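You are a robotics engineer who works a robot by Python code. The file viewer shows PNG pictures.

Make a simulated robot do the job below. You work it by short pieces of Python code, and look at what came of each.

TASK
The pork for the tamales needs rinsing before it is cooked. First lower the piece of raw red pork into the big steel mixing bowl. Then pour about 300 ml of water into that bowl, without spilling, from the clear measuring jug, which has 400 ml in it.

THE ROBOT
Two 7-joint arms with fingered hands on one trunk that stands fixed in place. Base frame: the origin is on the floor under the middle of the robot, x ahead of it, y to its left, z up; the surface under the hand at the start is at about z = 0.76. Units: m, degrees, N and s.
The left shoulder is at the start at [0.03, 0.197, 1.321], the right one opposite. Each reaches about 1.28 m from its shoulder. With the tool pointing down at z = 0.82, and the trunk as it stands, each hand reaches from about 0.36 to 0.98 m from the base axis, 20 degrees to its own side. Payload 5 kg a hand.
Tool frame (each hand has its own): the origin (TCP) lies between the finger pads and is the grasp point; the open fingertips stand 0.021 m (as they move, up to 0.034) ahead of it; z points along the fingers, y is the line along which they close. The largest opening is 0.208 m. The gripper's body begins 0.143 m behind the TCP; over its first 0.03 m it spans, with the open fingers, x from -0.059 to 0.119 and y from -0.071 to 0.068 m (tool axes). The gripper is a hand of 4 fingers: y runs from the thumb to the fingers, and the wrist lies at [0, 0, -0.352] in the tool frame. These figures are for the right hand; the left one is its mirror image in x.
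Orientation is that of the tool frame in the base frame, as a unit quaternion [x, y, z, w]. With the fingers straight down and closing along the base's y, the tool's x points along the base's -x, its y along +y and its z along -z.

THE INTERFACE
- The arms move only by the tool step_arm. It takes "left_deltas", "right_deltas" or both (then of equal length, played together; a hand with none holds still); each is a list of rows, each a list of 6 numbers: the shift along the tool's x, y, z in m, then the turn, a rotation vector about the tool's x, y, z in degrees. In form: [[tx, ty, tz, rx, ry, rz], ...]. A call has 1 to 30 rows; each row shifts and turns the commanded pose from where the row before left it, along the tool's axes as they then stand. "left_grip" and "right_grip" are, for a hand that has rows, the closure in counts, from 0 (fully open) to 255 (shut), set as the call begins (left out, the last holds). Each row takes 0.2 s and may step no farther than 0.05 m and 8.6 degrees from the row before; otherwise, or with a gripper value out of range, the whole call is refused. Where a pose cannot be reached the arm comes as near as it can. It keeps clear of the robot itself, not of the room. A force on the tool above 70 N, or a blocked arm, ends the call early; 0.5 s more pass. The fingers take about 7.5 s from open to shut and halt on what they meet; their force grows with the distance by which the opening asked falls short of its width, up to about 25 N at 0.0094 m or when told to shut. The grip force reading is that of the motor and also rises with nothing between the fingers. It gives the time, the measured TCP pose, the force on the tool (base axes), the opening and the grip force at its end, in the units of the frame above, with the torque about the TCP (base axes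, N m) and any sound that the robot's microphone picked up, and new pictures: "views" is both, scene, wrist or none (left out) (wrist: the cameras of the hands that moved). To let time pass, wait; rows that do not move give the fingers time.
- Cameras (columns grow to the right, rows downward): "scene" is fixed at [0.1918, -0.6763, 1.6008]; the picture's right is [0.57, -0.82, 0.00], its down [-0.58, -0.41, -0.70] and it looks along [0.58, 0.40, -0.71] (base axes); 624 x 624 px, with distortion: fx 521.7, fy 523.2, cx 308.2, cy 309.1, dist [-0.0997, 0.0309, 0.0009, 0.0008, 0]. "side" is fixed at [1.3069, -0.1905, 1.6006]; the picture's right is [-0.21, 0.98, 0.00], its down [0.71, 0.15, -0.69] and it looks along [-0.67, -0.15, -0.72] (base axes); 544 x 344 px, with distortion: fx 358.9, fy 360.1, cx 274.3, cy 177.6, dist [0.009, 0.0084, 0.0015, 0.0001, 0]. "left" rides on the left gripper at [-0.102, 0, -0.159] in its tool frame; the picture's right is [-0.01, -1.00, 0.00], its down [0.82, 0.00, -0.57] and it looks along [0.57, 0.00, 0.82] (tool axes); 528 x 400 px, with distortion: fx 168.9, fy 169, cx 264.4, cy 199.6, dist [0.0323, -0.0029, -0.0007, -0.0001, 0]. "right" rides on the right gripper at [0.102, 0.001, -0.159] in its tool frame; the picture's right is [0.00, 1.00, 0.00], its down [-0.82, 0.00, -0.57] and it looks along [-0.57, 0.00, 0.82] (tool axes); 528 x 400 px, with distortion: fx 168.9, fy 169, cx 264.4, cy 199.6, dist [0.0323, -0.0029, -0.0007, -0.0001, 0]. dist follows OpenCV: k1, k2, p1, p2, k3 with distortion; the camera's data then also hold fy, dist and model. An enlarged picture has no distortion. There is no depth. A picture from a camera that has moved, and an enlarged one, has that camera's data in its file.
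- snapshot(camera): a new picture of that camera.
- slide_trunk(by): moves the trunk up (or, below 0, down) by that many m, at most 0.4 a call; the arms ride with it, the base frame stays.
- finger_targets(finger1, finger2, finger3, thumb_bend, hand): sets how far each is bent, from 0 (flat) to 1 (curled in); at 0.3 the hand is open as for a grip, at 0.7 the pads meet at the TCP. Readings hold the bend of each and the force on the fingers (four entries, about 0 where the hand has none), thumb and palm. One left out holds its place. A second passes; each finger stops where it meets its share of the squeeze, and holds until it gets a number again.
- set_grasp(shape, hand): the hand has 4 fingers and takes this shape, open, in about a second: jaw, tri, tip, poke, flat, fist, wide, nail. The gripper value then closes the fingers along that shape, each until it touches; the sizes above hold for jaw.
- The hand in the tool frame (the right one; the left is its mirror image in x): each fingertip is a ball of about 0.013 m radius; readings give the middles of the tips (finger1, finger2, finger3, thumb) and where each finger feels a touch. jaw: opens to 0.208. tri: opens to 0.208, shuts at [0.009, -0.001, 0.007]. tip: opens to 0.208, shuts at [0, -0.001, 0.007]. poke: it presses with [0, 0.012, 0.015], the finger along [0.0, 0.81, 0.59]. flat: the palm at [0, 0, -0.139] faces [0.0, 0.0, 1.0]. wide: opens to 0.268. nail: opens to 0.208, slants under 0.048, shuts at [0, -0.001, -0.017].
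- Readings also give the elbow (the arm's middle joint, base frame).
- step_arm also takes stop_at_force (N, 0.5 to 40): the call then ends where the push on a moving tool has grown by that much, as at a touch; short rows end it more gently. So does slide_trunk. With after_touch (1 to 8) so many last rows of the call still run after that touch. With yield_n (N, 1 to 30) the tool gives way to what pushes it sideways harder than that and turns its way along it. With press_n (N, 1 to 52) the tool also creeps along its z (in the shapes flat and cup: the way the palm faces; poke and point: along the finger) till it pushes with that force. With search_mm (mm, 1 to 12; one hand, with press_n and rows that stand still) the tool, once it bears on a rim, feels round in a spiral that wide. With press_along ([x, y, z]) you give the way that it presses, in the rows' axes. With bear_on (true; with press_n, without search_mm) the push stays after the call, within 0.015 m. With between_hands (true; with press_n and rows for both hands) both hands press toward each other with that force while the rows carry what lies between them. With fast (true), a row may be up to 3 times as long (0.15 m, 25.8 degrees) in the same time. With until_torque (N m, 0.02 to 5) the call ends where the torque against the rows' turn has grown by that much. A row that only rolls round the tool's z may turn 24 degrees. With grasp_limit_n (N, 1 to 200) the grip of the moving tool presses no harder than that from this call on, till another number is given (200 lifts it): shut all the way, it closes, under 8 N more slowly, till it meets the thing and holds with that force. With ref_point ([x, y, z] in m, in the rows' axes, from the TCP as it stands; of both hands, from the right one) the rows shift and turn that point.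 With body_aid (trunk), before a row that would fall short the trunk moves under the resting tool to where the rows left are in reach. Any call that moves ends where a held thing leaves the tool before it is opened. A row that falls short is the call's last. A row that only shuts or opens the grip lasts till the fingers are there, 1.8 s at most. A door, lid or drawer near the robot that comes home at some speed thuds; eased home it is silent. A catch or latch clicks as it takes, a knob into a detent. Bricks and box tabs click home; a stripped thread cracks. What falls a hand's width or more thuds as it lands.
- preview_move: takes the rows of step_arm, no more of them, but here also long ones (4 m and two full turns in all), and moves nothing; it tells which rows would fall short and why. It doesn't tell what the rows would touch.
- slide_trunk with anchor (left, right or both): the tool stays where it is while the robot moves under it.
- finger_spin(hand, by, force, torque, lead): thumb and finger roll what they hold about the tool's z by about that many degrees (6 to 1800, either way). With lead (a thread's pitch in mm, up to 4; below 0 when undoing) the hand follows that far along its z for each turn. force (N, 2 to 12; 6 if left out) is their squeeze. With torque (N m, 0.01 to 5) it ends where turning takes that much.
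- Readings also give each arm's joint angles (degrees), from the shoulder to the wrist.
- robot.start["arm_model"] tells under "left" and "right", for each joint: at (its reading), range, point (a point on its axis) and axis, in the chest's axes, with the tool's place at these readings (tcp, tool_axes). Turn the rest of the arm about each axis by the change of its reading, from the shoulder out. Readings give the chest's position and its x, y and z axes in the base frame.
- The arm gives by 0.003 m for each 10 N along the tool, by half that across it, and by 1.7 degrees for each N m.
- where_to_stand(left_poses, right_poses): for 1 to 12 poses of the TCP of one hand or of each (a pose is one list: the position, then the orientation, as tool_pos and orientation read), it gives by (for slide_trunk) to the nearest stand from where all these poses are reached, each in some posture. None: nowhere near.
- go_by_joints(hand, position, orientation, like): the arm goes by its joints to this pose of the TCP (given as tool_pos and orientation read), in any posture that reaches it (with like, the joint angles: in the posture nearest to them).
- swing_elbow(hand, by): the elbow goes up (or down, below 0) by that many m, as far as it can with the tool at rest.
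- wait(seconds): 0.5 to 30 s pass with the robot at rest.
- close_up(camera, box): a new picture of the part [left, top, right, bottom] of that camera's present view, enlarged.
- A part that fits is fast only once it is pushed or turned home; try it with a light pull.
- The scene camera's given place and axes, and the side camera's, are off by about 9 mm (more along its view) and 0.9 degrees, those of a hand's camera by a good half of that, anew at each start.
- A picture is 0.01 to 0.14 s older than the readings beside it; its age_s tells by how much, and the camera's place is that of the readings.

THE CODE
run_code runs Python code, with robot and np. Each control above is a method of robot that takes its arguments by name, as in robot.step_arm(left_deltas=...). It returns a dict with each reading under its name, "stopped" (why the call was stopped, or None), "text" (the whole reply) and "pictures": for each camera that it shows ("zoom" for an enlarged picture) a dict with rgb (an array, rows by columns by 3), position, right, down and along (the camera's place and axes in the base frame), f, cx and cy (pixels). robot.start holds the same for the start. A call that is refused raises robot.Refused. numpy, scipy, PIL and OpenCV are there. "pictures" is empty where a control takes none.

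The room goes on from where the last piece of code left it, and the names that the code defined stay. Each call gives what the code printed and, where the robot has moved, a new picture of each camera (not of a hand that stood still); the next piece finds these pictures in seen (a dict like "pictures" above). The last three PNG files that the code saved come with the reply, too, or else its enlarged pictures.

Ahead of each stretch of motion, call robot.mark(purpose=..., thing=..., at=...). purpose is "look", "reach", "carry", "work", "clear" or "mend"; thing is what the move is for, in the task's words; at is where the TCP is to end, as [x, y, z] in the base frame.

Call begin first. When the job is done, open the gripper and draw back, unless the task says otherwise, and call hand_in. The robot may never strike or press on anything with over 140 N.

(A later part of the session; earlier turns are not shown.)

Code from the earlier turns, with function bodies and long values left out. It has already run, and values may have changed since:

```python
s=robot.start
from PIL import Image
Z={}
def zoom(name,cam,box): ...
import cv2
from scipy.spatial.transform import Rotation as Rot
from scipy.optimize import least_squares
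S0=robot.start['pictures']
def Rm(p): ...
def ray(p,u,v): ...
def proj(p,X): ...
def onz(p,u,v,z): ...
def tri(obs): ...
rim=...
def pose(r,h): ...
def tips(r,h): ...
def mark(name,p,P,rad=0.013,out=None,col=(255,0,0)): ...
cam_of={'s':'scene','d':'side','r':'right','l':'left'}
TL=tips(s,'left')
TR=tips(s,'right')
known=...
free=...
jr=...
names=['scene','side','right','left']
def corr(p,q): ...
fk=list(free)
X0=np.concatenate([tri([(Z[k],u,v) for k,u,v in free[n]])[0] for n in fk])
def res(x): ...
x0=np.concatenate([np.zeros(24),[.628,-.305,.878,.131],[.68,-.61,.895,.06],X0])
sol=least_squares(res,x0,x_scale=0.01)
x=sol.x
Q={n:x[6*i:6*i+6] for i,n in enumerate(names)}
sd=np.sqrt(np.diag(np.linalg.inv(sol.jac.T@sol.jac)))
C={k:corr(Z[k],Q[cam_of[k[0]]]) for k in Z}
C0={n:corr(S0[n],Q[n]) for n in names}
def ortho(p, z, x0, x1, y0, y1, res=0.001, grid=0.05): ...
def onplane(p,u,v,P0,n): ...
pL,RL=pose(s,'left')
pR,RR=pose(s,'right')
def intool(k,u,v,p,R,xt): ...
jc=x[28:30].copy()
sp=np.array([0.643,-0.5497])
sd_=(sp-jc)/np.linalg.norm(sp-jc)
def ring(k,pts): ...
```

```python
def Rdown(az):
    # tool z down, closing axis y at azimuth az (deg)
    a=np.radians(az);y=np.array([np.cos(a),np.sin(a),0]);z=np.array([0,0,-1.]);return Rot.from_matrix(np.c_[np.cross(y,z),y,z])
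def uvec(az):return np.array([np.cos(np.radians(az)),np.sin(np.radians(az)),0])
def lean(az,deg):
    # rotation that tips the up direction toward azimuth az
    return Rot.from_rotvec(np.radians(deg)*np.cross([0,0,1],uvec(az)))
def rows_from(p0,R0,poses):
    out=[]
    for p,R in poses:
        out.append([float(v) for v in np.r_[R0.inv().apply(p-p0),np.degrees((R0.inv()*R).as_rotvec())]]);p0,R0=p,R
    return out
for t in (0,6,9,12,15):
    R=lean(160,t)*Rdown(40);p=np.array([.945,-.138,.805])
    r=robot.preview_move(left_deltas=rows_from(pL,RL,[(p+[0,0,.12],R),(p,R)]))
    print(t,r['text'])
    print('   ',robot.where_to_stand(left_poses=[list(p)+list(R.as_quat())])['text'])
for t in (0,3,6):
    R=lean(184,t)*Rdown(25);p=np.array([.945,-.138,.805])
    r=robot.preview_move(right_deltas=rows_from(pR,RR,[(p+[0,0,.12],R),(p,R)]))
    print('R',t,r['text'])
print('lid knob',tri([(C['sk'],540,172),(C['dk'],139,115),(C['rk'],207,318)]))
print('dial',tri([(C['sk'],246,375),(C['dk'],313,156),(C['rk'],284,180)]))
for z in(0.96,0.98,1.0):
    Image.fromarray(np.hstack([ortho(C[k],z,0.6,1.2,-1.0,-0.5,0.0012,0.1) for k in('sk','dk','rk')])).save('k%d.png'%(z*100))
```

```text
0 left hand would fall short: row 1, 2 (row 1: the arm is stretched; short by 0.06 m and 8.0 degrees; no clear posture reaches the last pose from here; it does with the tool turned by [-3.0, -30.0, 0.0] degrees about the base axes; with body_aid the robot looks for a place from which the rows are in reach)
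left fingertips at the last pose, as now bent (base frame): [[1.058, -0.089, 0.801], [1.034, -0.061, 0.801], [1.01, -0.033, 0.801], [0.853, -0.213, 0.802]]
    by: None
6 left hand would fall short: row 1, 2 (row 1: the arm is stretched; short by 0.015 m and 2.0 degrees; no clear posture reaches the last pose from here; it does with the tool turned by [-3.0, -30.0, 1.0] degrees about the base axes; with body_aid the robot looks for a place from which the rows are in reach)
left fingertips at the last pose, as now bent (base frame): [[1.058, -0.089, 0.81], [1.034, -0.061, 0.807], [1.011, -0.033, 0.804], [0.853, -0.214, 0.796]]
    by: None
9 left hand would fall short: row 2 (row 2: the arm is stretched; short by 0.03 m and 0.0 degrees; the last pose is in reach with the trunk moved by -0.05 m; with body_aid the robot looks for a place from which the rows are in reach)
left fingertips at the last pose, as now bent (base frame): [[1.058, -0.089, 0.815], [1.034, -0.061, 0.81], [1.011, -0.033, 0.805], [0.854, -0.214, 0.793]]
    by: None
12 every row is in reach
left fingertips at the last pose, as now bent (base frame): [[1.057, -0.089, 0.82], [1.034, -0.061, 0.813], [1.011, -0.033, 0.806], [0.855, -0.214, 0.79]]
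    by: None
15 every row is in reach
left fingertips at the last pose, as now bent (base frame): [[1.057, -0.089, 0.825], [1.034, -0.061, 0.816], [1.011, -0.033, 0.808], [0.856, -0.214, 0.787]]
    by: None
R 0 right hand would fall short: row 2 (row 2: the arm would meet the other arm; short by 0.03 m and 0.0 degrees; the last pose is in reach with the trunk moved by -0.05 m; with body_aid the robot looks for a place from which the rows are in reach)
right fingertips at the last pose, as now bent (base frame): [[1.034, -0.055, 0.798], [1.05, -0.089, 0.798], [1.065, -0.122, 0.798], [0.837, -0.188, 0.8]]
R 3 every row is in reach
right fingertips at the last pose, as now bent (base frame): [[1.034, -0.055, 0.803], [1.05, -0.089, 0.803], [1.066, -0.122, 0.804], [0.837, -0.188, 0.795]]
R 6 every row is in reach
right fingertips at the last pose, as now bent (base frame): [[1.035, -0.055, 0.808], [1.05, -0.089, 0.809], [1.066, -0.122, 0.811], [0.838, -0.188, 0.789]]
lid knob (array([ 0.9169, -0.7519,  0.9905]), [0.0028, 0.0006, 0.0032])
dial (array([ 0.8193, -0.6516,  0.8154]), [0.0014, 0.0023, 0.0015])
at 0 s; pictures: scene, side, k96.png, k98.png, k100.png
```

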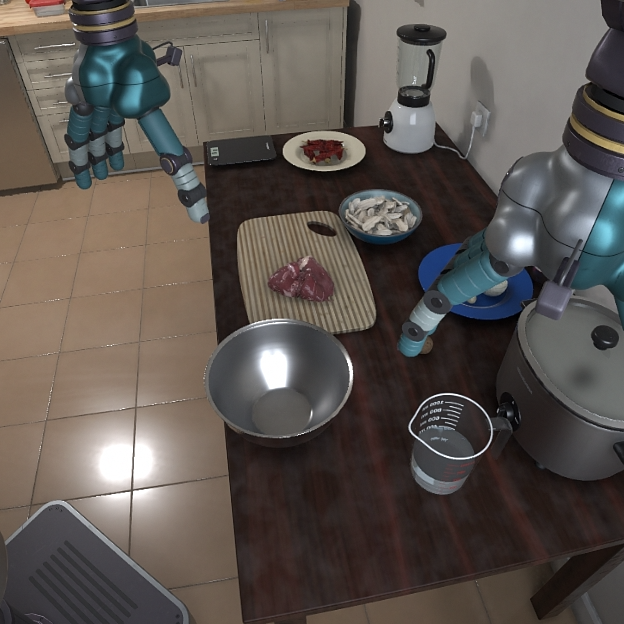

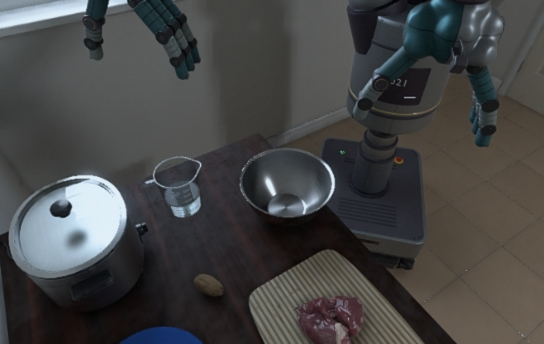

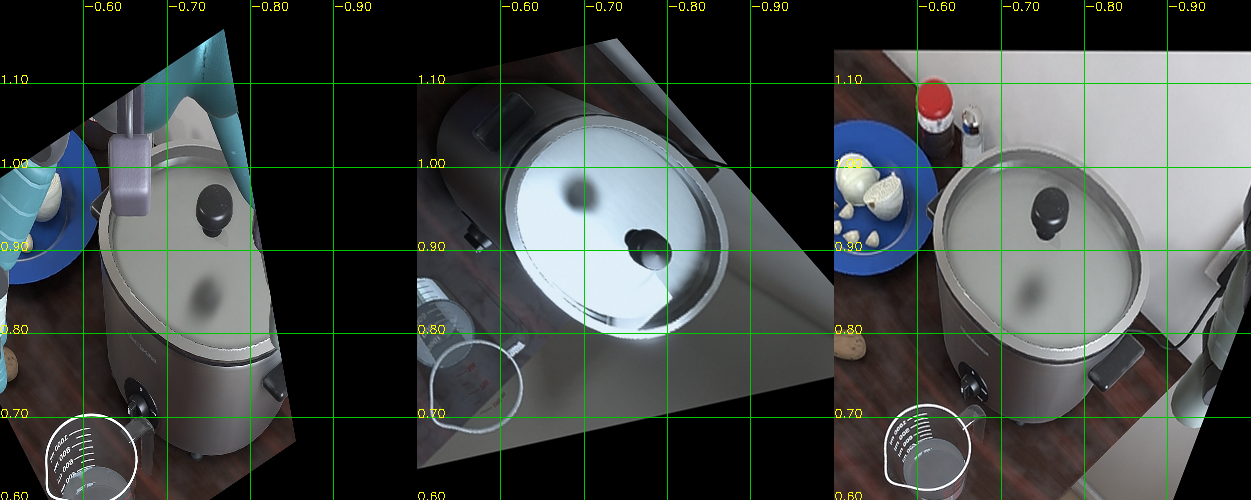

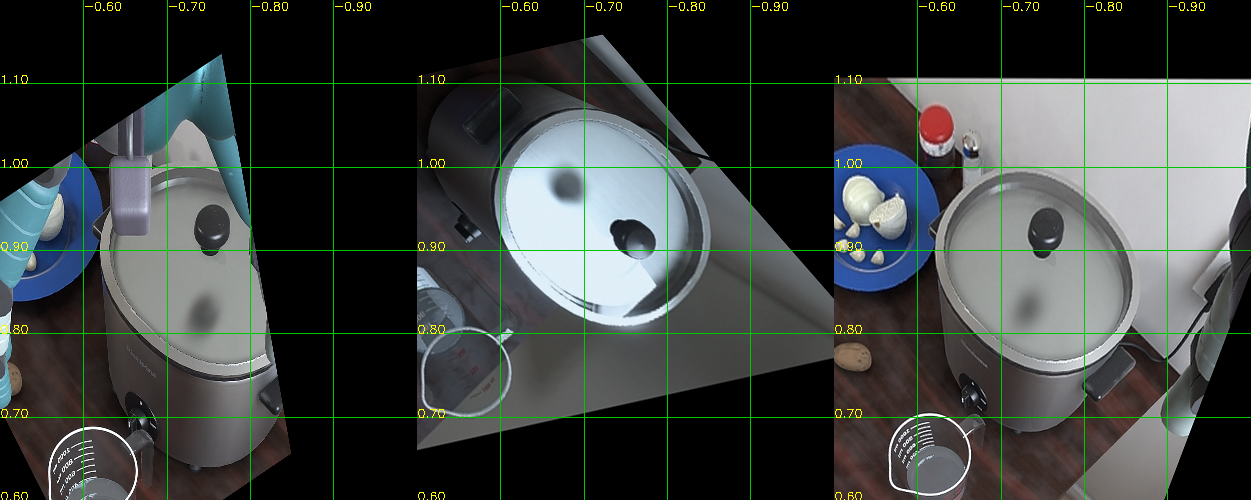

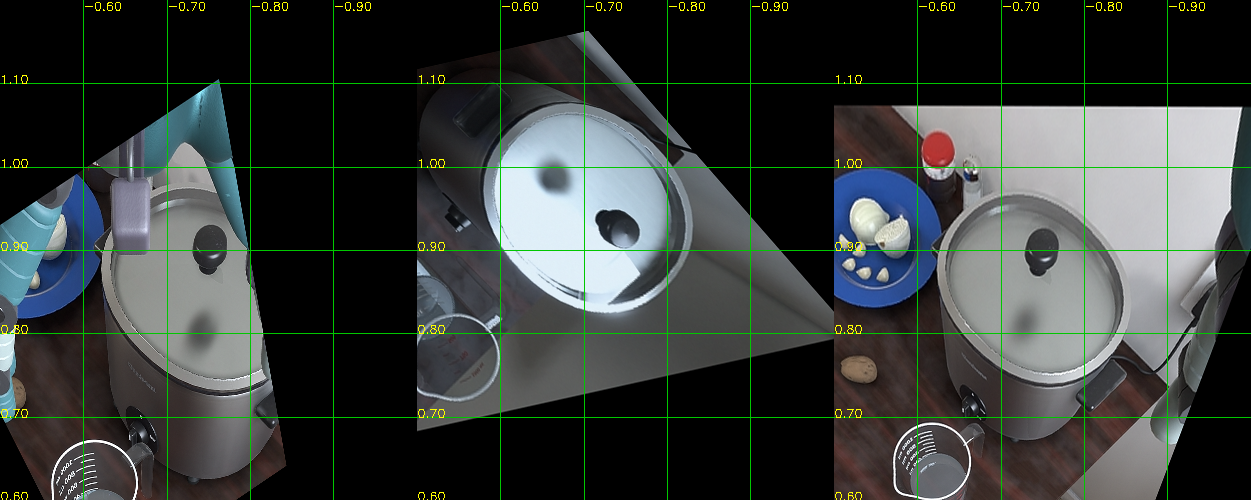

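```python
from scipy.spatial.transform import Slerp
from scipy.special import comb
CMD={'left':(pL,RL),'right':(pR,RR)}
def bez(ctrl,t):
    ctrl=np.array(ctrl,float);n=len(ctrl)-1
    return sum(comb(n,i)*((1-t)**(n-i)*t**i)[:,None]*ctrl[i] for i in range(n+1))
def sstep(u):u=np.clip(u,0,1);return u*u*(3-2*u)
def timed(P,Rs,vmax=0.04,wmax=6.5,ain=2.5,aout=3):
    # resample a dense pose path into rows with eased ends
    d=np.maximum(np.linalg.norm(np.diff(P,axis=0),axis=1)/vmax,np.degrees((Rs[:-1].inv()*Rs[1:]).magnitude())/wmax)
    c=np.r_[0,np.cumsum(d+1e-9)];L=c[-1];n=1
    while True:
        k=np.arange(n)+.5;v=np.minimum(1,np.minimum(k/max(ain,1e-3),(n-k)/max(aout,1e-3)))
        if v.sum()>=L:break
        n+=1
    q=np.minimum(np.cumsum(v)/v.sum()*L,L)
    sl=Slerp(c,Rs)
    return [(np.array([np.interp(a,c,P[:,i]) for i in range(3)]),sl(a)) for a in q]
def curve(h,ctrl,R1,r0=0,r1=1,start=None,**kw):
    p0,R0=start or CMD[h];t=np.linspace(0,1,300);P=bez([p0]+list(ctrl),t)
    a=np.r_[0,np.cumsum(np.linalg.norm(np.diff(P,axis=0),axis=1)+1e-12)];a/=a[-1]
    Rs=Slerp([0,1],Rot.concatenate([R0,R1]))(sstep((a-r0)/(r1-r0)))
    return timed(P,Rs,**kw)
def show(r,h):
    print('t',r['t'],'stopped',r['stopped'])
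    for k in r:
        if k.startswith(h) or 'sound' in k or k=='chest position':print('  ',k,r[k])
def go(h,poses,grip=None,quiet=False,**kw):
    a={h+'_deltas':rows_from(*CMD[h],poses)}
    if grip is not None:a[h+'_grip']=grip
    r=robot.step_arm(**a,**kw)
    pm,Rm_=pose(r,h)
    print('rows',len(poses),'off target',pm-poses[-1][0],np.degrees((Rm_*poses[-1][1].inv()).as_rotvec()))
    CMD[h]=poses[-1] if r['stopped'] is None else (pm,Rm_)
    if not quiet:show(r,h)
    global last;last=r
    return r
def prev(h,poses):
    print(len(poses),robot.preview_move(**{h+'_deltas':rows_from(*CMD[h],poses)})['text'])
Rg=lean(143,13.5)*Rdown(36);pg=np.array([.945,-.138,.812])
back=Rg.apply([0,0,-1]);pre=pg+0.10*back
path=curve('left',[pL+[.12,-.04,-.02],pre+0.12*back,pre],Rg,r1=.9)
prev('left',path+[(pg,Rg)])
robot.mark(purpose='reach',thing='piece of raw red pork',at=list(map(float,pg)))
r=go('left',path)
def zc(name,cam,box):
    p=robot.close_up(camera=cam,box=box)['pictures']['zoom'];Z[name]=p;Image.fromarray(p['rgb']).save(name+'.png');C[name]=fix(p,cam);return C[name]
def fix(p,cam):
    q=Q[cam]
    if cam in('left','right'):
        D=Rm(p).T@Rm(S0[cam]);q=np.r_[D@q[:3],D@q[3:]]
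    return corr(p,q)
zc('lp','left',[190,90,340,220])
```

```text
16 every row is in reach
left fingertips at the last pose, as now bent (base frame): [[1.061, -0.097, 0.824], [1.04, -0.068, 0.816], [1.019, -0.039, 0.807], [0.849, -0.208, 0.801]]
rows 15 off target [-0.0003  0.0022  0.0055] [-0.0745 -0.2606 -0.0481]
t 4.2 stopped None
   left_tool_pos [0.9261, -0.1218, 0.9147]
   left_orientation [0.451, 0.884, -0.02, 0.118]
   left_contact_force [-0.3, -0.2, 0.2]
   left_wrist_torque [0.02, 0.03, 0.01]
   left_width 0.2079
   left_grasp_force 0.0
   left_shape jaw
   left_bend [0.3, 0.3, 0.3, 0.3]
   left_finger forces [0.0, 0.0, 0.0, 0.0, 0.0, 0.1]
   left_fingertips [[-0.0378, 0.1166, 0.008], [-0.0001, 0.1172, 0.0073], [0.0366, 0.1171, 0.0084], [0.0001, -0.1195, 0.0057]]
   left_joint angles [-19.1, 75.4, -8.4, 51.3, -8.7, 46.3, 57.1]
   left_elbow [0.4786, 0.0844, 1.4486]
   left joints allow a turn about the tool's z of [250.0, -130.0]
   chest position [0.006, -0.003, 1.3182]
at 4 s; pictures: scene, left, side, lp.png
```

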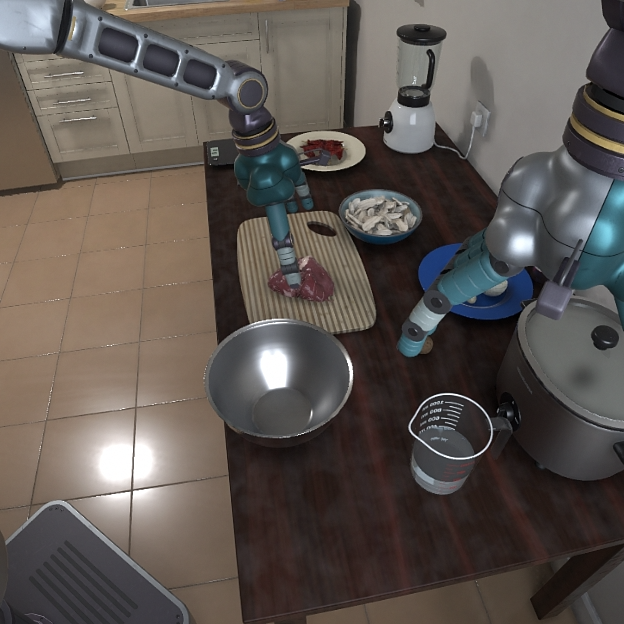

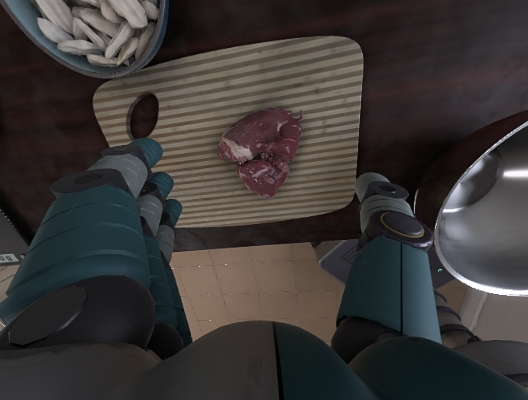

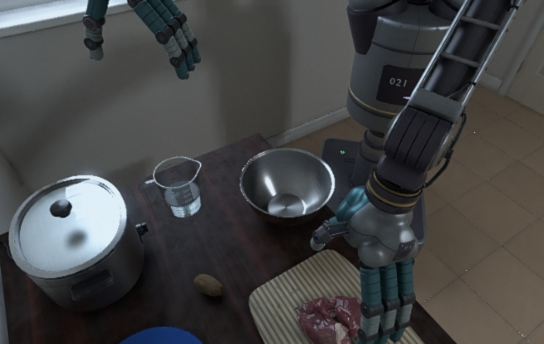

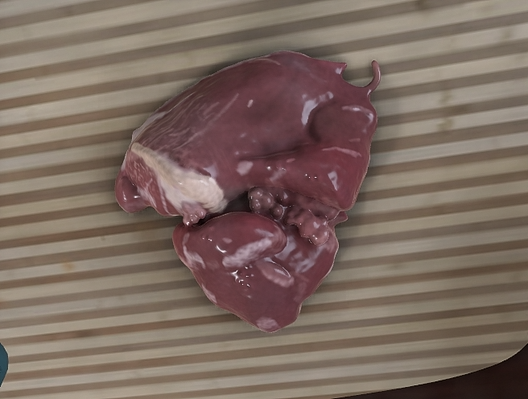

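```python
print('tail',tri([(C['sp'],521,439),(C['dp'],67,176),(C['lp'],375,63)]))
print('p1',tri([(C['sp'],275,213),(C['dp'],321,201),(C['lp'],240,230)]))
print('p2',tri([(C['sp'],366,246),(C['dp'],240,227),(C['lp'],244,167)]))
print('p3',tri([(C['sp'],454,274),(C['lp'],250,103)]))
print('corner',tri([(C['sp'],128,305),(C['dp'],392,134),(C['lp'],267,323)]))
print('fat end',tri([(C['sp'],378,163),(C['lp'],134,146)]))
print('nub',tri([(C['sp'],310,188),(C['lp'],128,196)]))
sil={'sp':[(110,325),(120,298),(165,252),(225,221),(245,204),(275,197),(292,201),(297,183),(315,173),(338,173),(355,162),(382,160),(402,176),(417,199),(455,228),(497,277),(526,340),(520,378),(517,409),(490,432),(447,450),(385,444),(320,428),(298,422),(255,419),(215,414),(140,381),(113,350)],
'lp':[(117,180),(133,132),(170,99),(215,72),(250,57),(290,51),(330,61),(347,65),(368,92),(377,118),(369,165),(354,205),(337,245),(332,270),(302,303),(295,322),(270,332),(245,322),(210,300),(190,268),(175,248),(173,230),(150,212),(128,213),(117,198)],
'dp':[(95,170),(112,146),(140,138),(160,124),(215,110),(243,122),(258,111),(290,104),(335,110),(370,111),(400,128),(408,150),(414,220),(400,260),(375,304),(349,320),(349,345),(349,600),(165,600),(165,345),(130,305),(100,270),(83,210)]}
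g=np.stack(np.meshgrid(np.arange(.85,1.05,.002),np.arange(-.24,-.04,.002),np.arange(.768,.84,.002),indexing='ij'),-1)
G=g.reshape(-1,3);ok=np.ones(len(G),bool)
for k,pl in sil.items():
    m=np.zeros((700,700),np.uint8);cv2.fillPoly(m,[np.array(pl,np.int32)],1)
    uv=np.clip(np.round(proj(C[k],G)),0,699).astype(int);ok&=m[uv[:,1],uv[:,0]]>0
V=G[ok]
im=ortho(C['lp'],0.785,0.84,1.06,-0.26,-0.02,0.0003,0.02)
ok3=ok.reshape(g.shape[:3])
for z,col in((.776,(0,0,255)),(.79,(0,255,255)),(.804,(255,255,0)),(.818,(255,255,255))):
    m=ok3[:,:,int(round((z-.768)/.002))].astype(np.uint8)
    for c in cv2.findContours(m,cv2.RETR_EXTERNAL,cv2.CHAIN_APPROX_NONE)[0]:
        yy=-.24+.002*c[:,0,0];xx=.85+.002*c[:,0,1]
        cv2.polylines(im,[np.c_[(-.02-yy)/.0003,(1.06-xx)/.0003].astype(np.int32)],True,col,1)
Image.fromarray(im).save('o3.png');print(V[V[:,2]<.81].mean(0))
```

```text
tail (array([ 0.9373, -0.2271,  0.7701]), [0.0006, 0.0013, 0.0016])
p1 (array([ 0.9443, -0.1157,  0.8191]), [0.0034, 0.004, 0.0072])
p2 (array([ 0.9599, -0.1453,  0.8081]), [0.0024, 0.001, 0.0033])
p3 (array([ 0.9777, -0.1721,  0.7941]), [0.0015, 0.0015])
corner (array([ 0.8958, -0.08  ,  0.7935]), [0.0017, 0.0023, 0.0037])
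fat end (array([ 1.0132, -0.1164,  0.7982]), [0.0041, 0.0041])
nub (array([ 1.0073, -0.0862,  0.7754]), [0.0031, 0.0031])
[ 0.9485 -0.1369  0.7862]
at 4 s; pictures: o3.png
```

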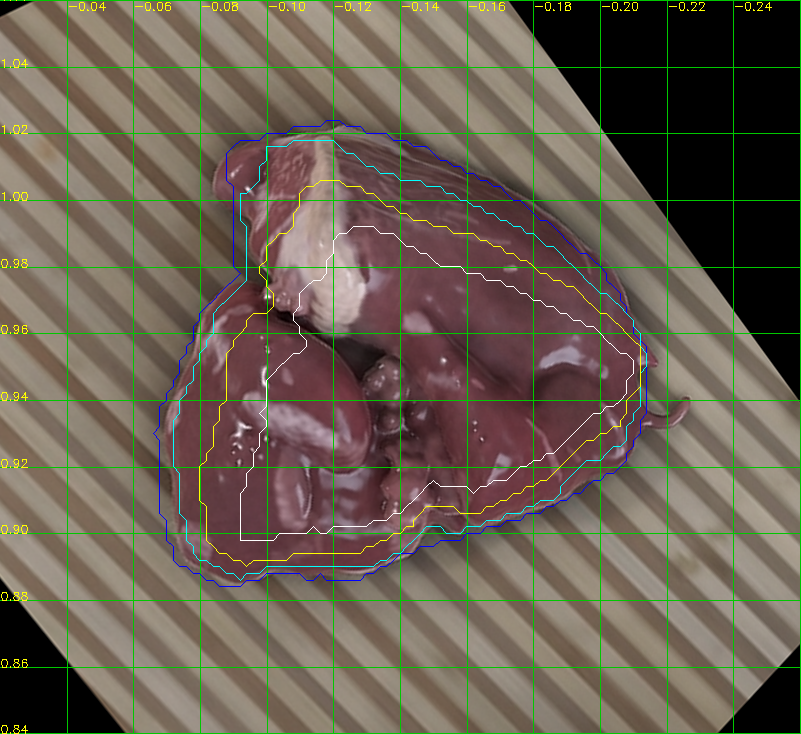

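```python
zc('lc','left',[85,25,385,245])
# board height by photo-consistency between cameras
def patch(p,z,P):
    uv=proj(p,np.c_[P,np.full(len(P),z)]).astype(np.float32).reshape(-1,60,2)
    gI=cv2.cvtColor(p['rgb'],cv2.COLOR_RGB2GRAY).astype(np.float32)
    a=cv2.remap(gI,uv[...,0],uv[...,1],cv2.INTER_LINEAR);return (a-a.mean())/a.std()
for z in (0.768,):
    Image.fromarray(np.hstack([ortho(C[k],z,0.76,1.26,-0.36,0.16,0.001,0.05) for k in('sc','dc','lc')])).save('o4.png')
def sweep(R,p,y0=0.117):
    Vt=R.inv().apply(V-p);out=[]
    for xt,sg in((-.037,1),(0,1),(.037,1),(0,-1)):
        for y in np.arange(y0,0,-.001):
            zt=0.021-0.013*((y-0.065)/0.052)**2
            c=np.array([xt,sg*y,zt]);d=np.linalg.norm(Vt-c,axis=1)
            if d.min()<0.0135:
                n=c-Vt[d<0.017].mean(0);n/=np.linalg.norm(n)
                out.append((round(sg*y,3),(p+R.apply(c)).round(3),n.round(2)));break
    return out
for az in(30,43,52):
    R=lean(az+102,13.5)*Rdown(az);print(az)
    for o in sweep(R,np.array([.945,-.135,.807])):print('  ',o)
```

```text
30
   (np.float64(0.061), array([ 1.019, -0.139,  0.798]), array([-0.78,  0.52, -0.35]))
   (np.float64(0.091), array([ 1.026, -0.092,  0.794]), array([-0.08,  0.88, -0.47]))
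   (np.float64(0.06), array([ 0.982, -0.077,  0.781]), array([ 0.57,  0.78, -0.25]))
   (np.float64(-0.067), array([ 0.891, -0.172,  0.783]), array([ 0.18, -0.96, -0.22]))
43
   (np.float64(0.077), array([ 1.029, -0.111,  0.799]), array([-0.62,  0.69, -0.37]))
   (np.float64(0.085), array([ 1.01 , -0.079,  0.793]), array([ 0.28,  0.75, -0.61]))
   (np.float64(0.063), array([ 0.97 , -0.068,  0.781]), array([ 0.32,  0.92, -0.22]))
   (np.float64(-0.074), array([ 0.895, -0.188,  0.783]), array([ 0.27, -0.92, -0.28]))
52
   (np.float64(0.078), array([ 1.025, -0.098,  0.8  ]), array([-0.42,  0.77, -0.48]))
   (np.float64(0.074), array([ 0.995, -0.079,  0.791]), array([ 0.6 ,  0.71, -0.37]))
   (np.float64(0.063), array([ 0.96 , -0.065,  0.781]), array([ 0.19,  0.95, -0.26]))
   (np.float64(-0.078), array([ 0.902, -0.199,  0.784]), array([ 0.2 , -0.92, -0.35]))
at 4 s; pictures: lc.png, o4.png
```

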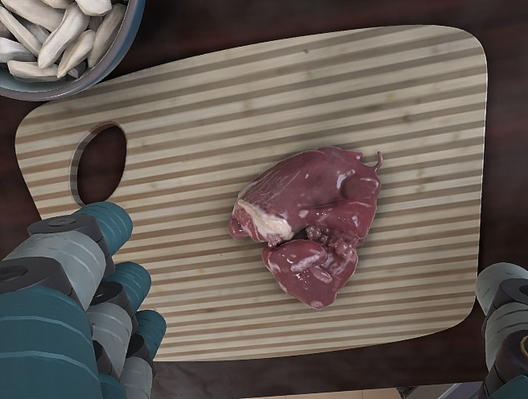

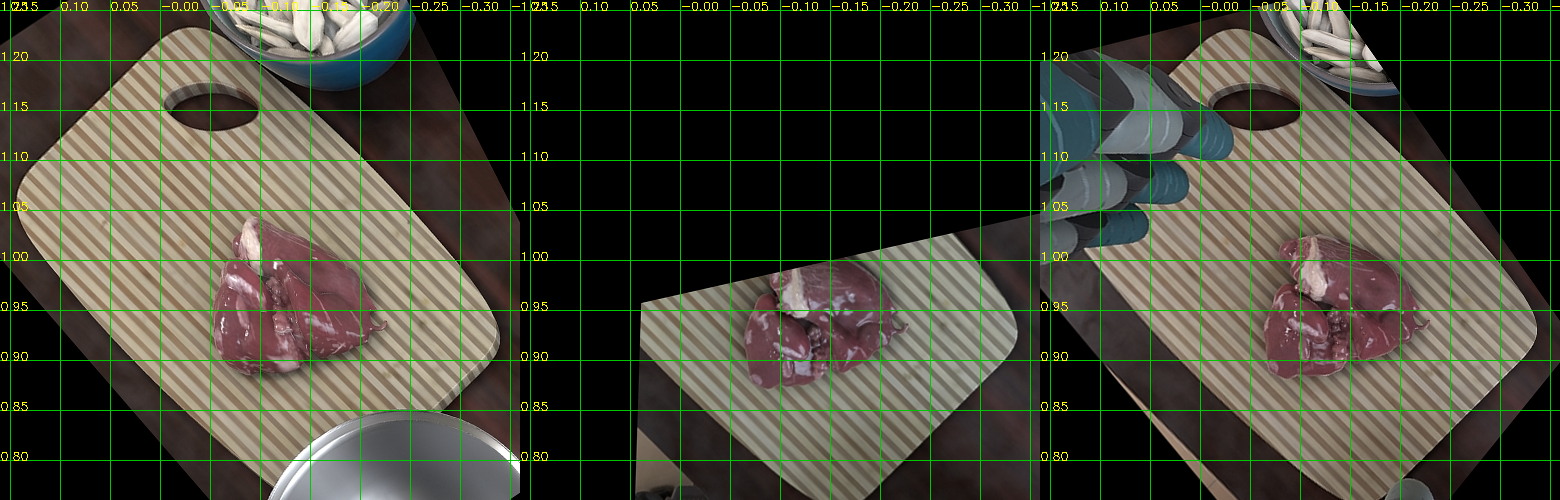

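```python
CMD['left']=pose(last,'left')
Rg=lean(145,13.3)*Rdown(42);pg=np.array([.945,-.132,.806]);back=Rg.apply([0,0,-1])
for o in sweep(Rg,pg):print('  ',o)
path=curve('left',[pg+0.05*back,pg],Rg,r1=.7,vmax=.025,ain=1.5)
prev('left',path)
robot.mark(purpose='reach',thing='piece of raw red pork',at=list(map(float,pg)))
r=go('left',path,grip=35)
print(tips(r,'left'))
zc('lp2','left',[110,60,420,300]);zc('sp2','scene',[240,220,360,340]);zc('dp2','side',[270,255,410,344])
```

```text
(np.float64(0.077), array([ 1.03 , -0.11 ,  0.799]), array([-0.57,  0.75, -0.32]))
   (np.float64(0.083), array([ 1.01 , -0.079,  0.791]), array([ 0.35,  0.75, -0.57]))
   (np.float64(0.06), array([ 0.969, -0.067,  0.78 ]), array([ 0.35,  0.91, -0.22]))
   (np.float64(-0.074), array([ 0.894, -0.184,  0.782]), array([ 0.33, -0.9 , -0.27]))
7 every row is in reach
left fingertips at the last pose, as now bent (base frame): [[1.056, -0.081, 0.81], [1.032, -0.054, 0.802], [1.008, -0.027, 0.794], [0.857, -0.214, 0.792]]
rows 7 off target [-0.0012  0.0004 -0.0024] [-0.0148  0.2239  0.0118]
t 6.1 stopped None
   left_tool_pos [0.9438, -0.1316, 0.8036]
   left_orientation [0.404, 0.908, -0.023, 0.112]
   left_contact_force [0.3, -0.1, -0.8]
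   left_wrist_torque [0.02, 0.01, 0.02]
   left_width 0.1769
   left_grasp_force 0.0
   left_shape jaw
   left_bend [0.36, 0.36, 0.36, 0.36]
   left_finger forces [0.0, 0.0, 0.0, 0.0, 0.0, 0.0]
   left_fingertips [[-0.0368, 0.1018, 0.0073], [0.0001, 0.1022, 0.0081], [0.0365, 0.1021, 0.0087], [-0.0005, -0.1046, 0.0059]]
   left_joint angles [-16.3, 90.3, -9.4, 33.6, -6.9, 49.3, 61.3]
   left_elbow [0.4881, 0.0593, 1.3217]
   left joints allow a turn about the tool's z of [240.0, -120.0]
   chest position [0.0062, -0.0032, 1.3182]
[[ 1.0442 -0.0909  0.8096]
 [ 1.0207 -0.0638  0.8007]
 [ 0.9971 -0.0375  0.792 ]
 [ 0.868  -0.2031  0.7929]]
at 6 s; pictures: scene, left, side, lp2.png, sp2.png, dp2.png
```

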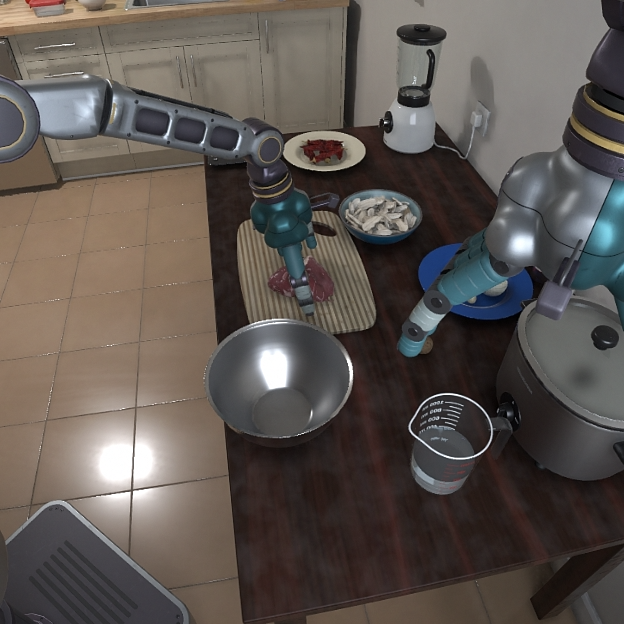

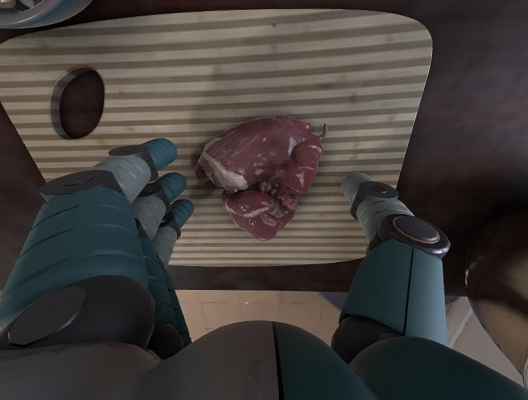

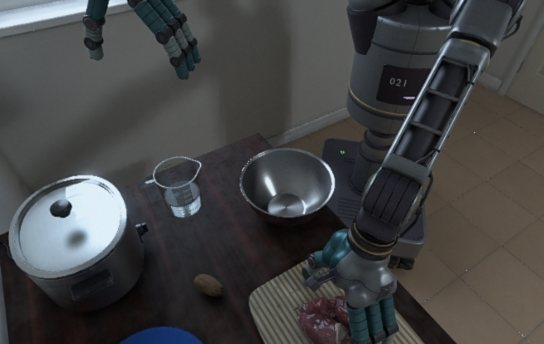

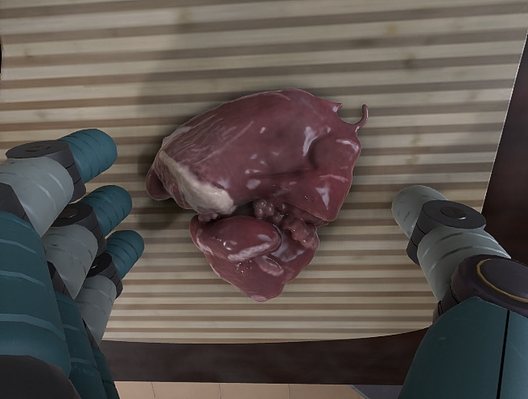

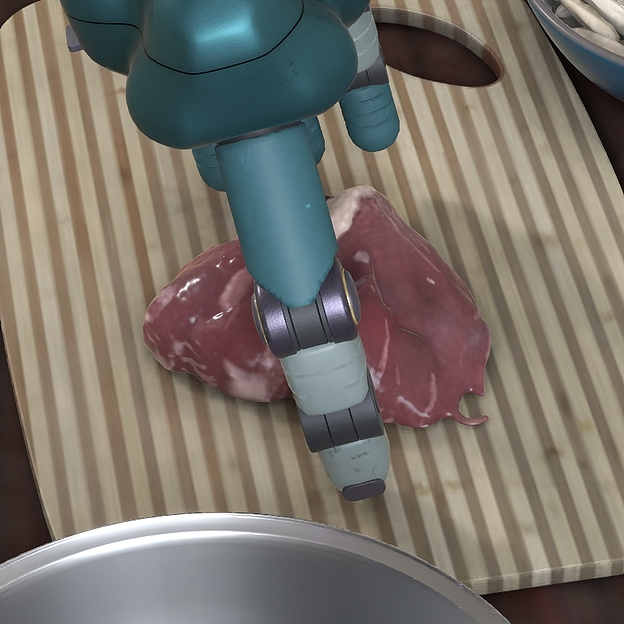

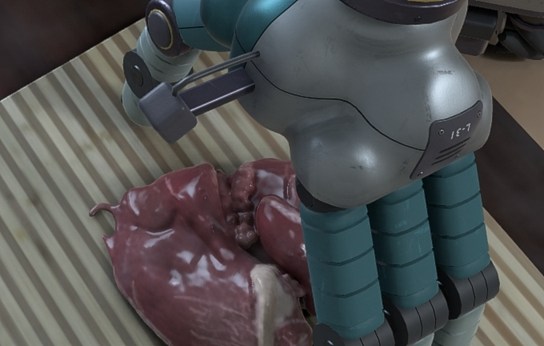

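```python
p,R=CMD['left']
d=np.array([0.002,0.001,-0.008])
r=go('left',[(p+d*.5,R),(p+d,R)]+[(p+d,R)]*9,grip=255,grasp_limit_n=20)
print(tips(r,'left'));print(r['text'])
zc('lp2','left',[110,60,420,300]);zc('sp2','scene',[240,220,360,340])
```

```text
rows 11 off target [ 0.0008  0.0013 -0.0006] [ 0.3547 -0.0652  0.0664]
t 8.8 stopped None
   left_tool_pos [0.9478, -0.1297, 0.7974]
   left_orientation [0.404, 0.908, -0.019, 0.113]
   left_contact_force [2.5, 1.3, 4.0]
   left_mean force [0.81, 1.04, 3.32]
   left_wrist_torque [0.21, -0.15, 0.02]
   left_width 0.1169
   left_grasp_force 0.1
   left_shape jaw
   left_bend [0.49, 0.48, 0.48, 0.47]
   left_finger forces [0.0, 0.0, 2.1, 0.1, 0.1, 0.0]
   left_fingertips [[-0.0378, 0.0674, 0.0079], [0.0, 0.071, 0.0083], [0.0365, 0.0716, 0.0075], [0.0, -0.0754, 0.0052]]
   left_touch [None, None, [0.0435, 0.0728, 0.0234], None]
   left_joint angles [-16.2, 91.5, -9.7, 31.8, -7.1, 49.6, 61.3]
   left_elbow [0.4874, 0.0597, 1.3129]
   left joints allow a turn about the tool's z of [240.0, -120.0]
   chest position [0.0061, -0.003, 1.3182]
[[ 1.0235 -0.1129  0.8019]
 [ 1.0017 -0.083   0.7933]
 [ 0.9784 -0.0558  0.7861]
 [ 0.8932 -0.1811  0.7881]]
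t: 8.8
left_tool_pos: [0.9478, -0.1297, 0.7974]
left_orientation: [0.404, 0.908, -0.019, 0.113]
left_contact_force: [2.5, 1.3, 4.0]
left_mean force: [0.81, 1.04, 3.32]
left_wrist_torque: [0.21, -0.15, 0.02]
left_width: 0.1169
left_grasp_force: 0.1
left_shape: jaw
left_bend: [0.49, 0.48, 0.48, 0.47]
left_finger forces: [0.0, 0.0, 2.1, 0.1, 0.1, 0.0]
left_fingertips: [[-0.0378, 0.0674, 0.0079], [0.0, 0.071, 0.0083], [0.0365, 0.0716, 0.0075], [0.0, -0.0754, 0.0052]]
left_touch: [-, -, [0.0435, 0.0728, 0.0234], -]
left_joint angles: [-16.2, 91.5, -9.7, 31.8, -7.1, 49.6, 61.3]
left_elbow: [0.4874, 0.0597, 1.3129]
right_tool_pos: [0.601, -0.6664, 1.186]
right_orientation: [0.0, 1.0, 0.001, -0.001]
right_contact_force: [0.6, 0.2, 0.0]
right_mean force: [-0.08, -0.04, 0.14]
right_wrist_torque: [0.0, 0.03, 0.0]
right_width: 0.2079
right_grasp_force: 0.0
right_shape: jaw
right_bend: [0.3, 0.3, 0.3, 0.3]
right_finger forces: [0.0, 0.0, 0.0, 0.0, 0.0, 0.0]
right_fingertips: [[0.0368, 0.1159, 0.0092], [-0.0001, 0.1157, 0.0086], [-0.0369, 0.1158, 0.009], [0.0003, -0.1195, 0.0057]]
right_joint angles: [30.3, 23.6, -3.4, 78.7, -16.6, 67.2, -118.3]
right_elbow: [0.2279, -0.4534, 1.6746]
left joints allow a turn about the tool's z of: [240.0, -120.0]
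trunk travel left (down, up): [-0.173, 0.317]
chest position: [0.0061, -0.003, 1.3182]
chest axes: [[1.0, 0.0001, -0.0045], [0.0, 1.0, 0.0025], [0.0045, -0.0025, 1.0]]
at 9 s; pictures: scene, left, side, lp2.png, sp2.png
```

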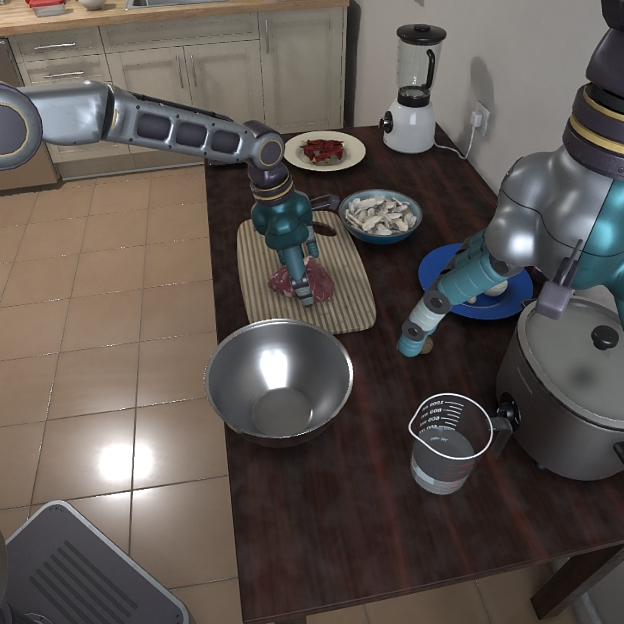

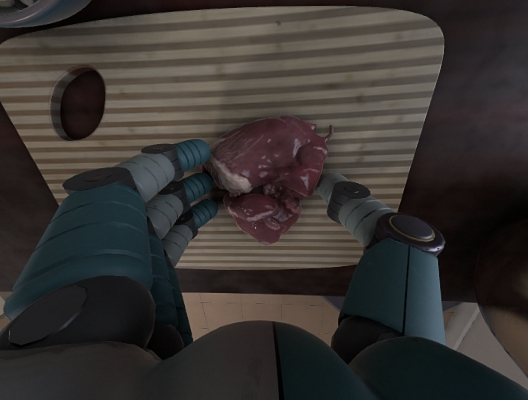

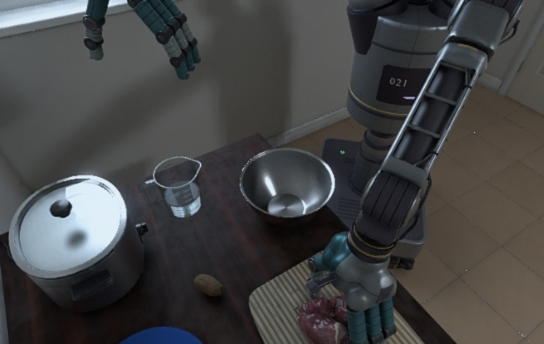

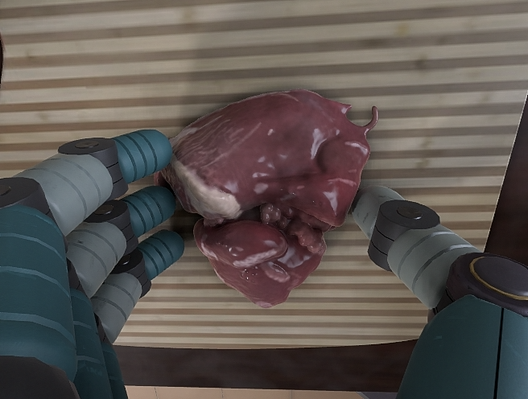

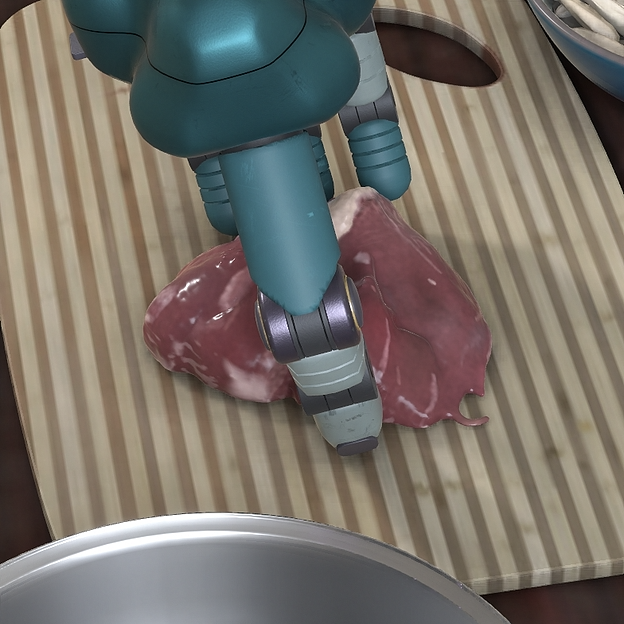

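```python
p,R=CMD['left']
d=np.array([0,0,0.001])
r=go('left',[(p+d,R)]*5,grip=255)
print(tips(r,'left'))
zc('lp2','left',[110,60,420,300]);zc('sp2','scene',[240,220,360,340])
```

```text
rows 5 off target [0.0014 0.0012 0.0004] [ 0.5142 -0.2749  0.0488]
t 10.3 stopped None
   left_tool_pos [0.9484, -0.1298, 0.7994]
   left_orientation [0.404, 0.907, -0.017, 0.114]
   left_contact_force [1.9, 2.3, 4.4]
   left_mean force [2.1, 2.19, 3.84]
   left_wrist_torque [0.32, -0.15, -0.04]
   left_width 0.1101
   left_grasp_force 0.1
   left_shape jaw
   left_bend [0.5, 0.49, 0.52, 0.48]
   left_finger forces [0.0, 0.0, 3.6, 0.0, 0.0, 0.1]
   left_fingertips [[-0.0372, 0.0658, 0.0082], [0.0002, 0.0683, 0.0082], [0.037, 0.0602, 0.0076], [0.0002, -0.0746, 0.005]]
   left_touch [None, None, [0.0435, 0.0607, 0.0234], None]
   left_joint angles [-16.3, 91.5, -9.9, 31.8, -7.2, 49.6, 61.4]
   left_elbow [0.4891, 0.0596, 1.3113]
   left joints allow a turn about the tool's z of [240.0, -120.0]
   chest position [0.0061, -0.003, 1.3182]
[[ 1.0226 -0.1137  0.8037]
 [ 1.0002 -0.0847  0.7956]
 [ 0.9703 -0.0632  0.7875]
 [ 0.8942 -0.1805  0.7899]]
at 10 s; pictures: scene, left, side, lp2.png, sp2.png
```

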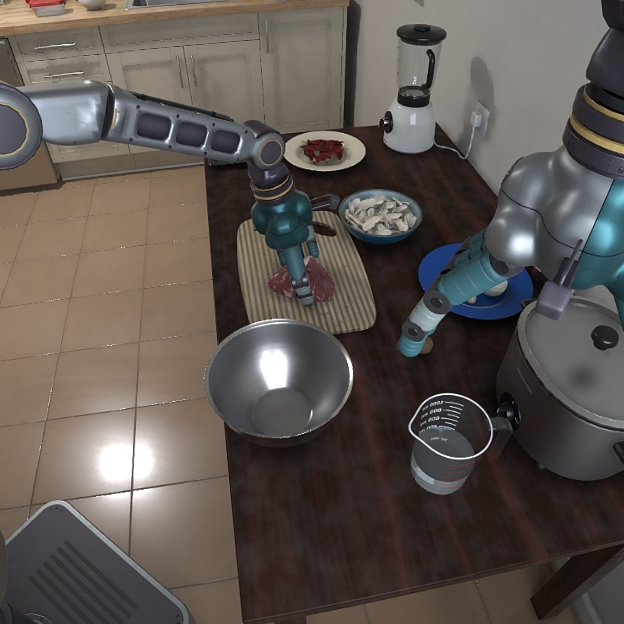

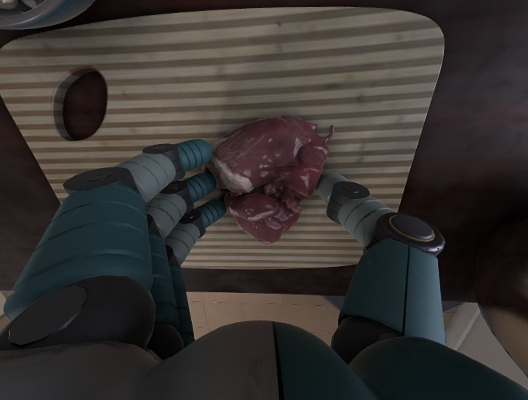

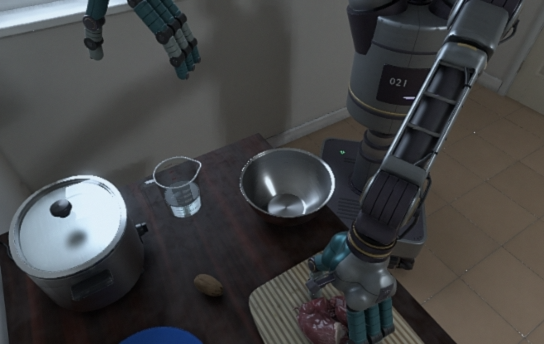

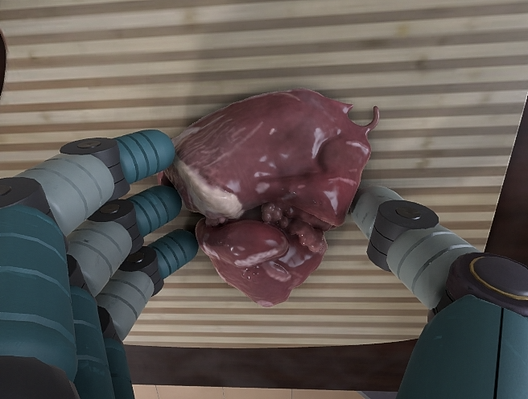

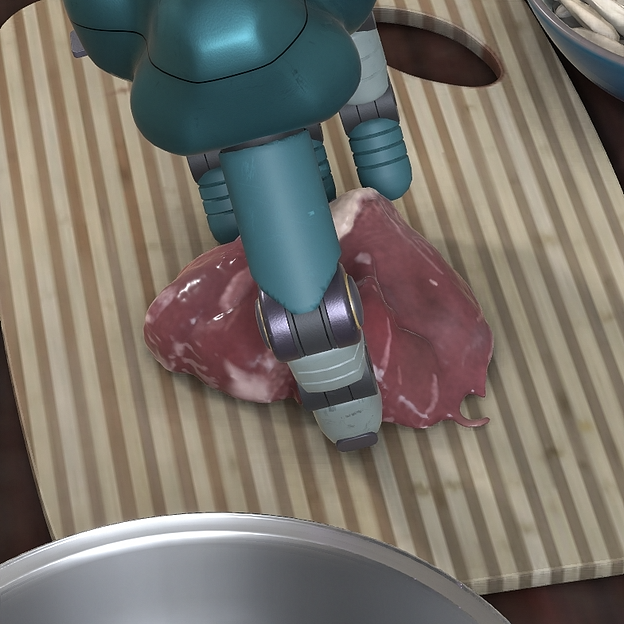

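```python
p,R=CMD['left']
d=np.array([0,0,0.0015])
r=go('left',[(p+d,R)]*7)
print(tips(r,'left'))
zc('lp2','left',[110,60,420,300]);zc('sp2','scene',[240,220,360,340])
```

```text
rows 7 off target [ 0.001   0.0016 -0.0009] [ 0.4374  0.0181 -0.2941]
t 11.9 stopped None
   left_tool_pos [0.948, -0.1294, 0.7996]
   left_orientation [0.407, 0.907, -0.019, 0.112]
   left_contact_force [2.2, 1.7, 2.9]
   left_mean force [1.31, 1.92, 2.64]
   left_wrist_torque [0.25, -0.09, -0.1]
   left_width 0.1087
   left_grasp_force 0.0
   left_shape jaw
   left_bend [0.49, 0.49, 0.54, 0.48]
   left_finger forces [0.0, 0.1, 2.5, 0.0, 0.1, 0.0]
   left_fingertips [[-0.0374, 0.067, 0.008], [0.0002, 0.0683, 0.0082], [0.0368, 0.0538, 0.0089], [0.0002, -0.0746, 0.005]]
   left_touch [None, None, [0.0436, 0.0545, 0.0233], None]
   left_joint angles [-16.2, 91.6, -9.7, 31.4, -7.1, 50.1, 61.2]
   left_elbow [0.4884, 0.0574, 1.3115]
   left joints allow a turn about the tool's z of [240.0, -120.0]
   chest position [0.0061, -0.003, 1.3182]
[[ 1.0233 -0.113   0.8038]
 [ 1.0001 -0.0846  0.7954]
 [ 0.9659 -0.0676  0.7859]
 [ 0.8935 -0.1797  0.7905]]
at 12 s; pictures: scene, side, lp2.png, sp2.png
```

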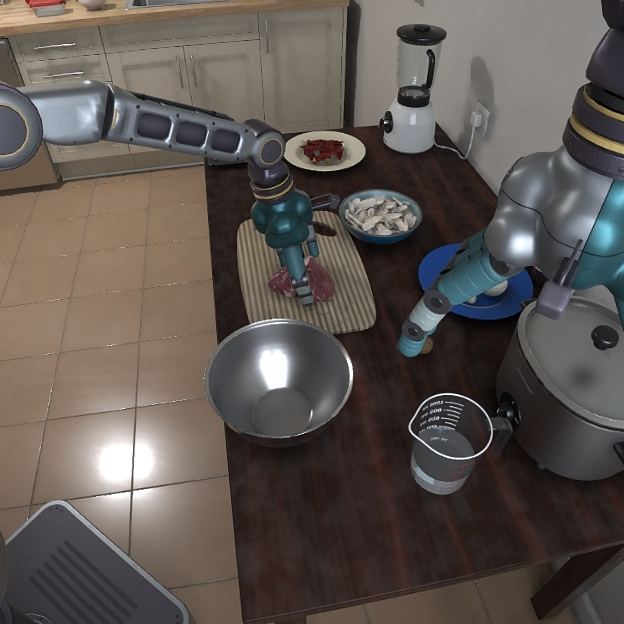

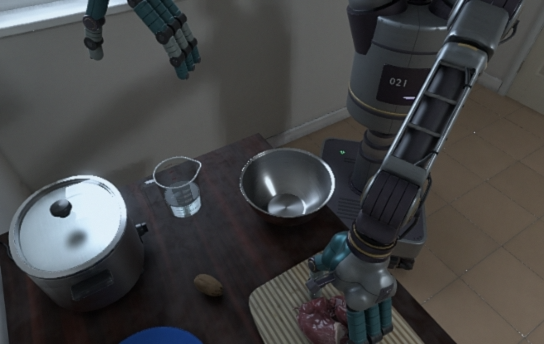

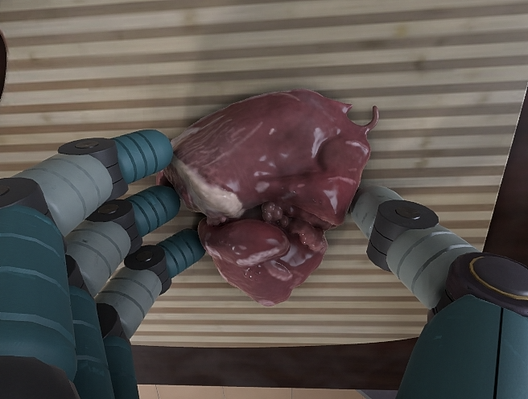

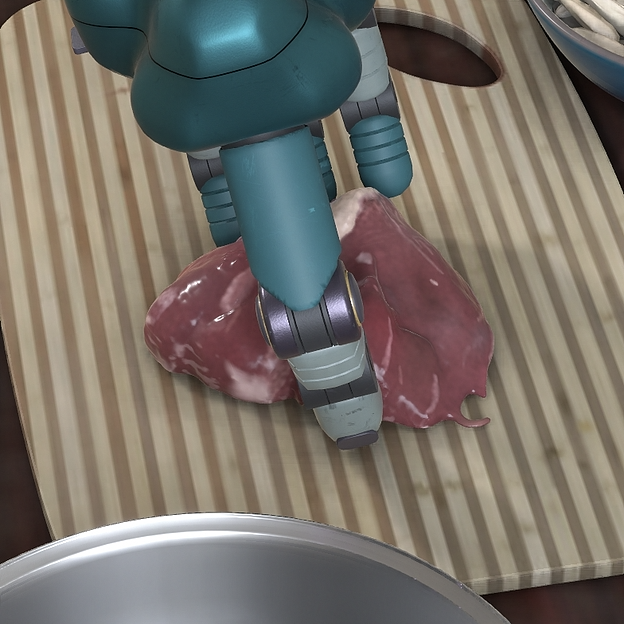

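```python
p,R=CMD['left']
d=np.array([0,0,0.003])
r=go('left',[(p+d,R)]*7,grip=255)
print(tips(r,'left'))
zc('lp2','left',[110,60,420,300]);zc('sp2','scene',[240,220,360,340])
```

```text
rows 7 off target [-0.0009  0.001  -0.0018] [0.0891 0.1776 0.0248]
t 13.8 stopped None
   left_tool_pos [0.9461, -0.13, 0.8017]
   left_orientation [0.404, 0.908, -0.022, 0.112]
   left_contact_force [1.2, 3.1, 1.0]
   left_mean force [0.81, 1.93, 0.74]
   left_wrist_torque [0.02, -0.06, -0.02]
   left_width 0.0805
   left_grasp_force 20.5
   left_shape jaw
   left_bend [0.55, 0.54, 0.59, 0.53]
   left_finger forces [0.0, 0.0, 0.0, 0.0, 0.0, 0.0]
   left_fingertips [[-0.0373, 0.0525, 0.0075], [-0.0006, 0.0549, 0.0079], [0.0374, 0.0412, 0.0082], [0.0001, -0.0584, 0.0051]]
   left_joint angles [-16.2, 90.8, -9.5, 32.8, -6.9, 49.4, 61.1]
   left_elbow [0.4908, 0.0592, 1.3182]
   left joints allow a turn about the tool's z of [240.0, -120.0]
   chest position [0.0062, -0.0029, 1.3182]
[[ 1.0104 -0.1228  0.8053]
 [ 0.9885 -0.0945  0.7969]
 [ 0.9538 -0.0761  0.7875]
 [ 0.9039 -0.1699  0.7938]]
at 14 s; pictures: scene, left, side, lp2.png, sp2.png
```

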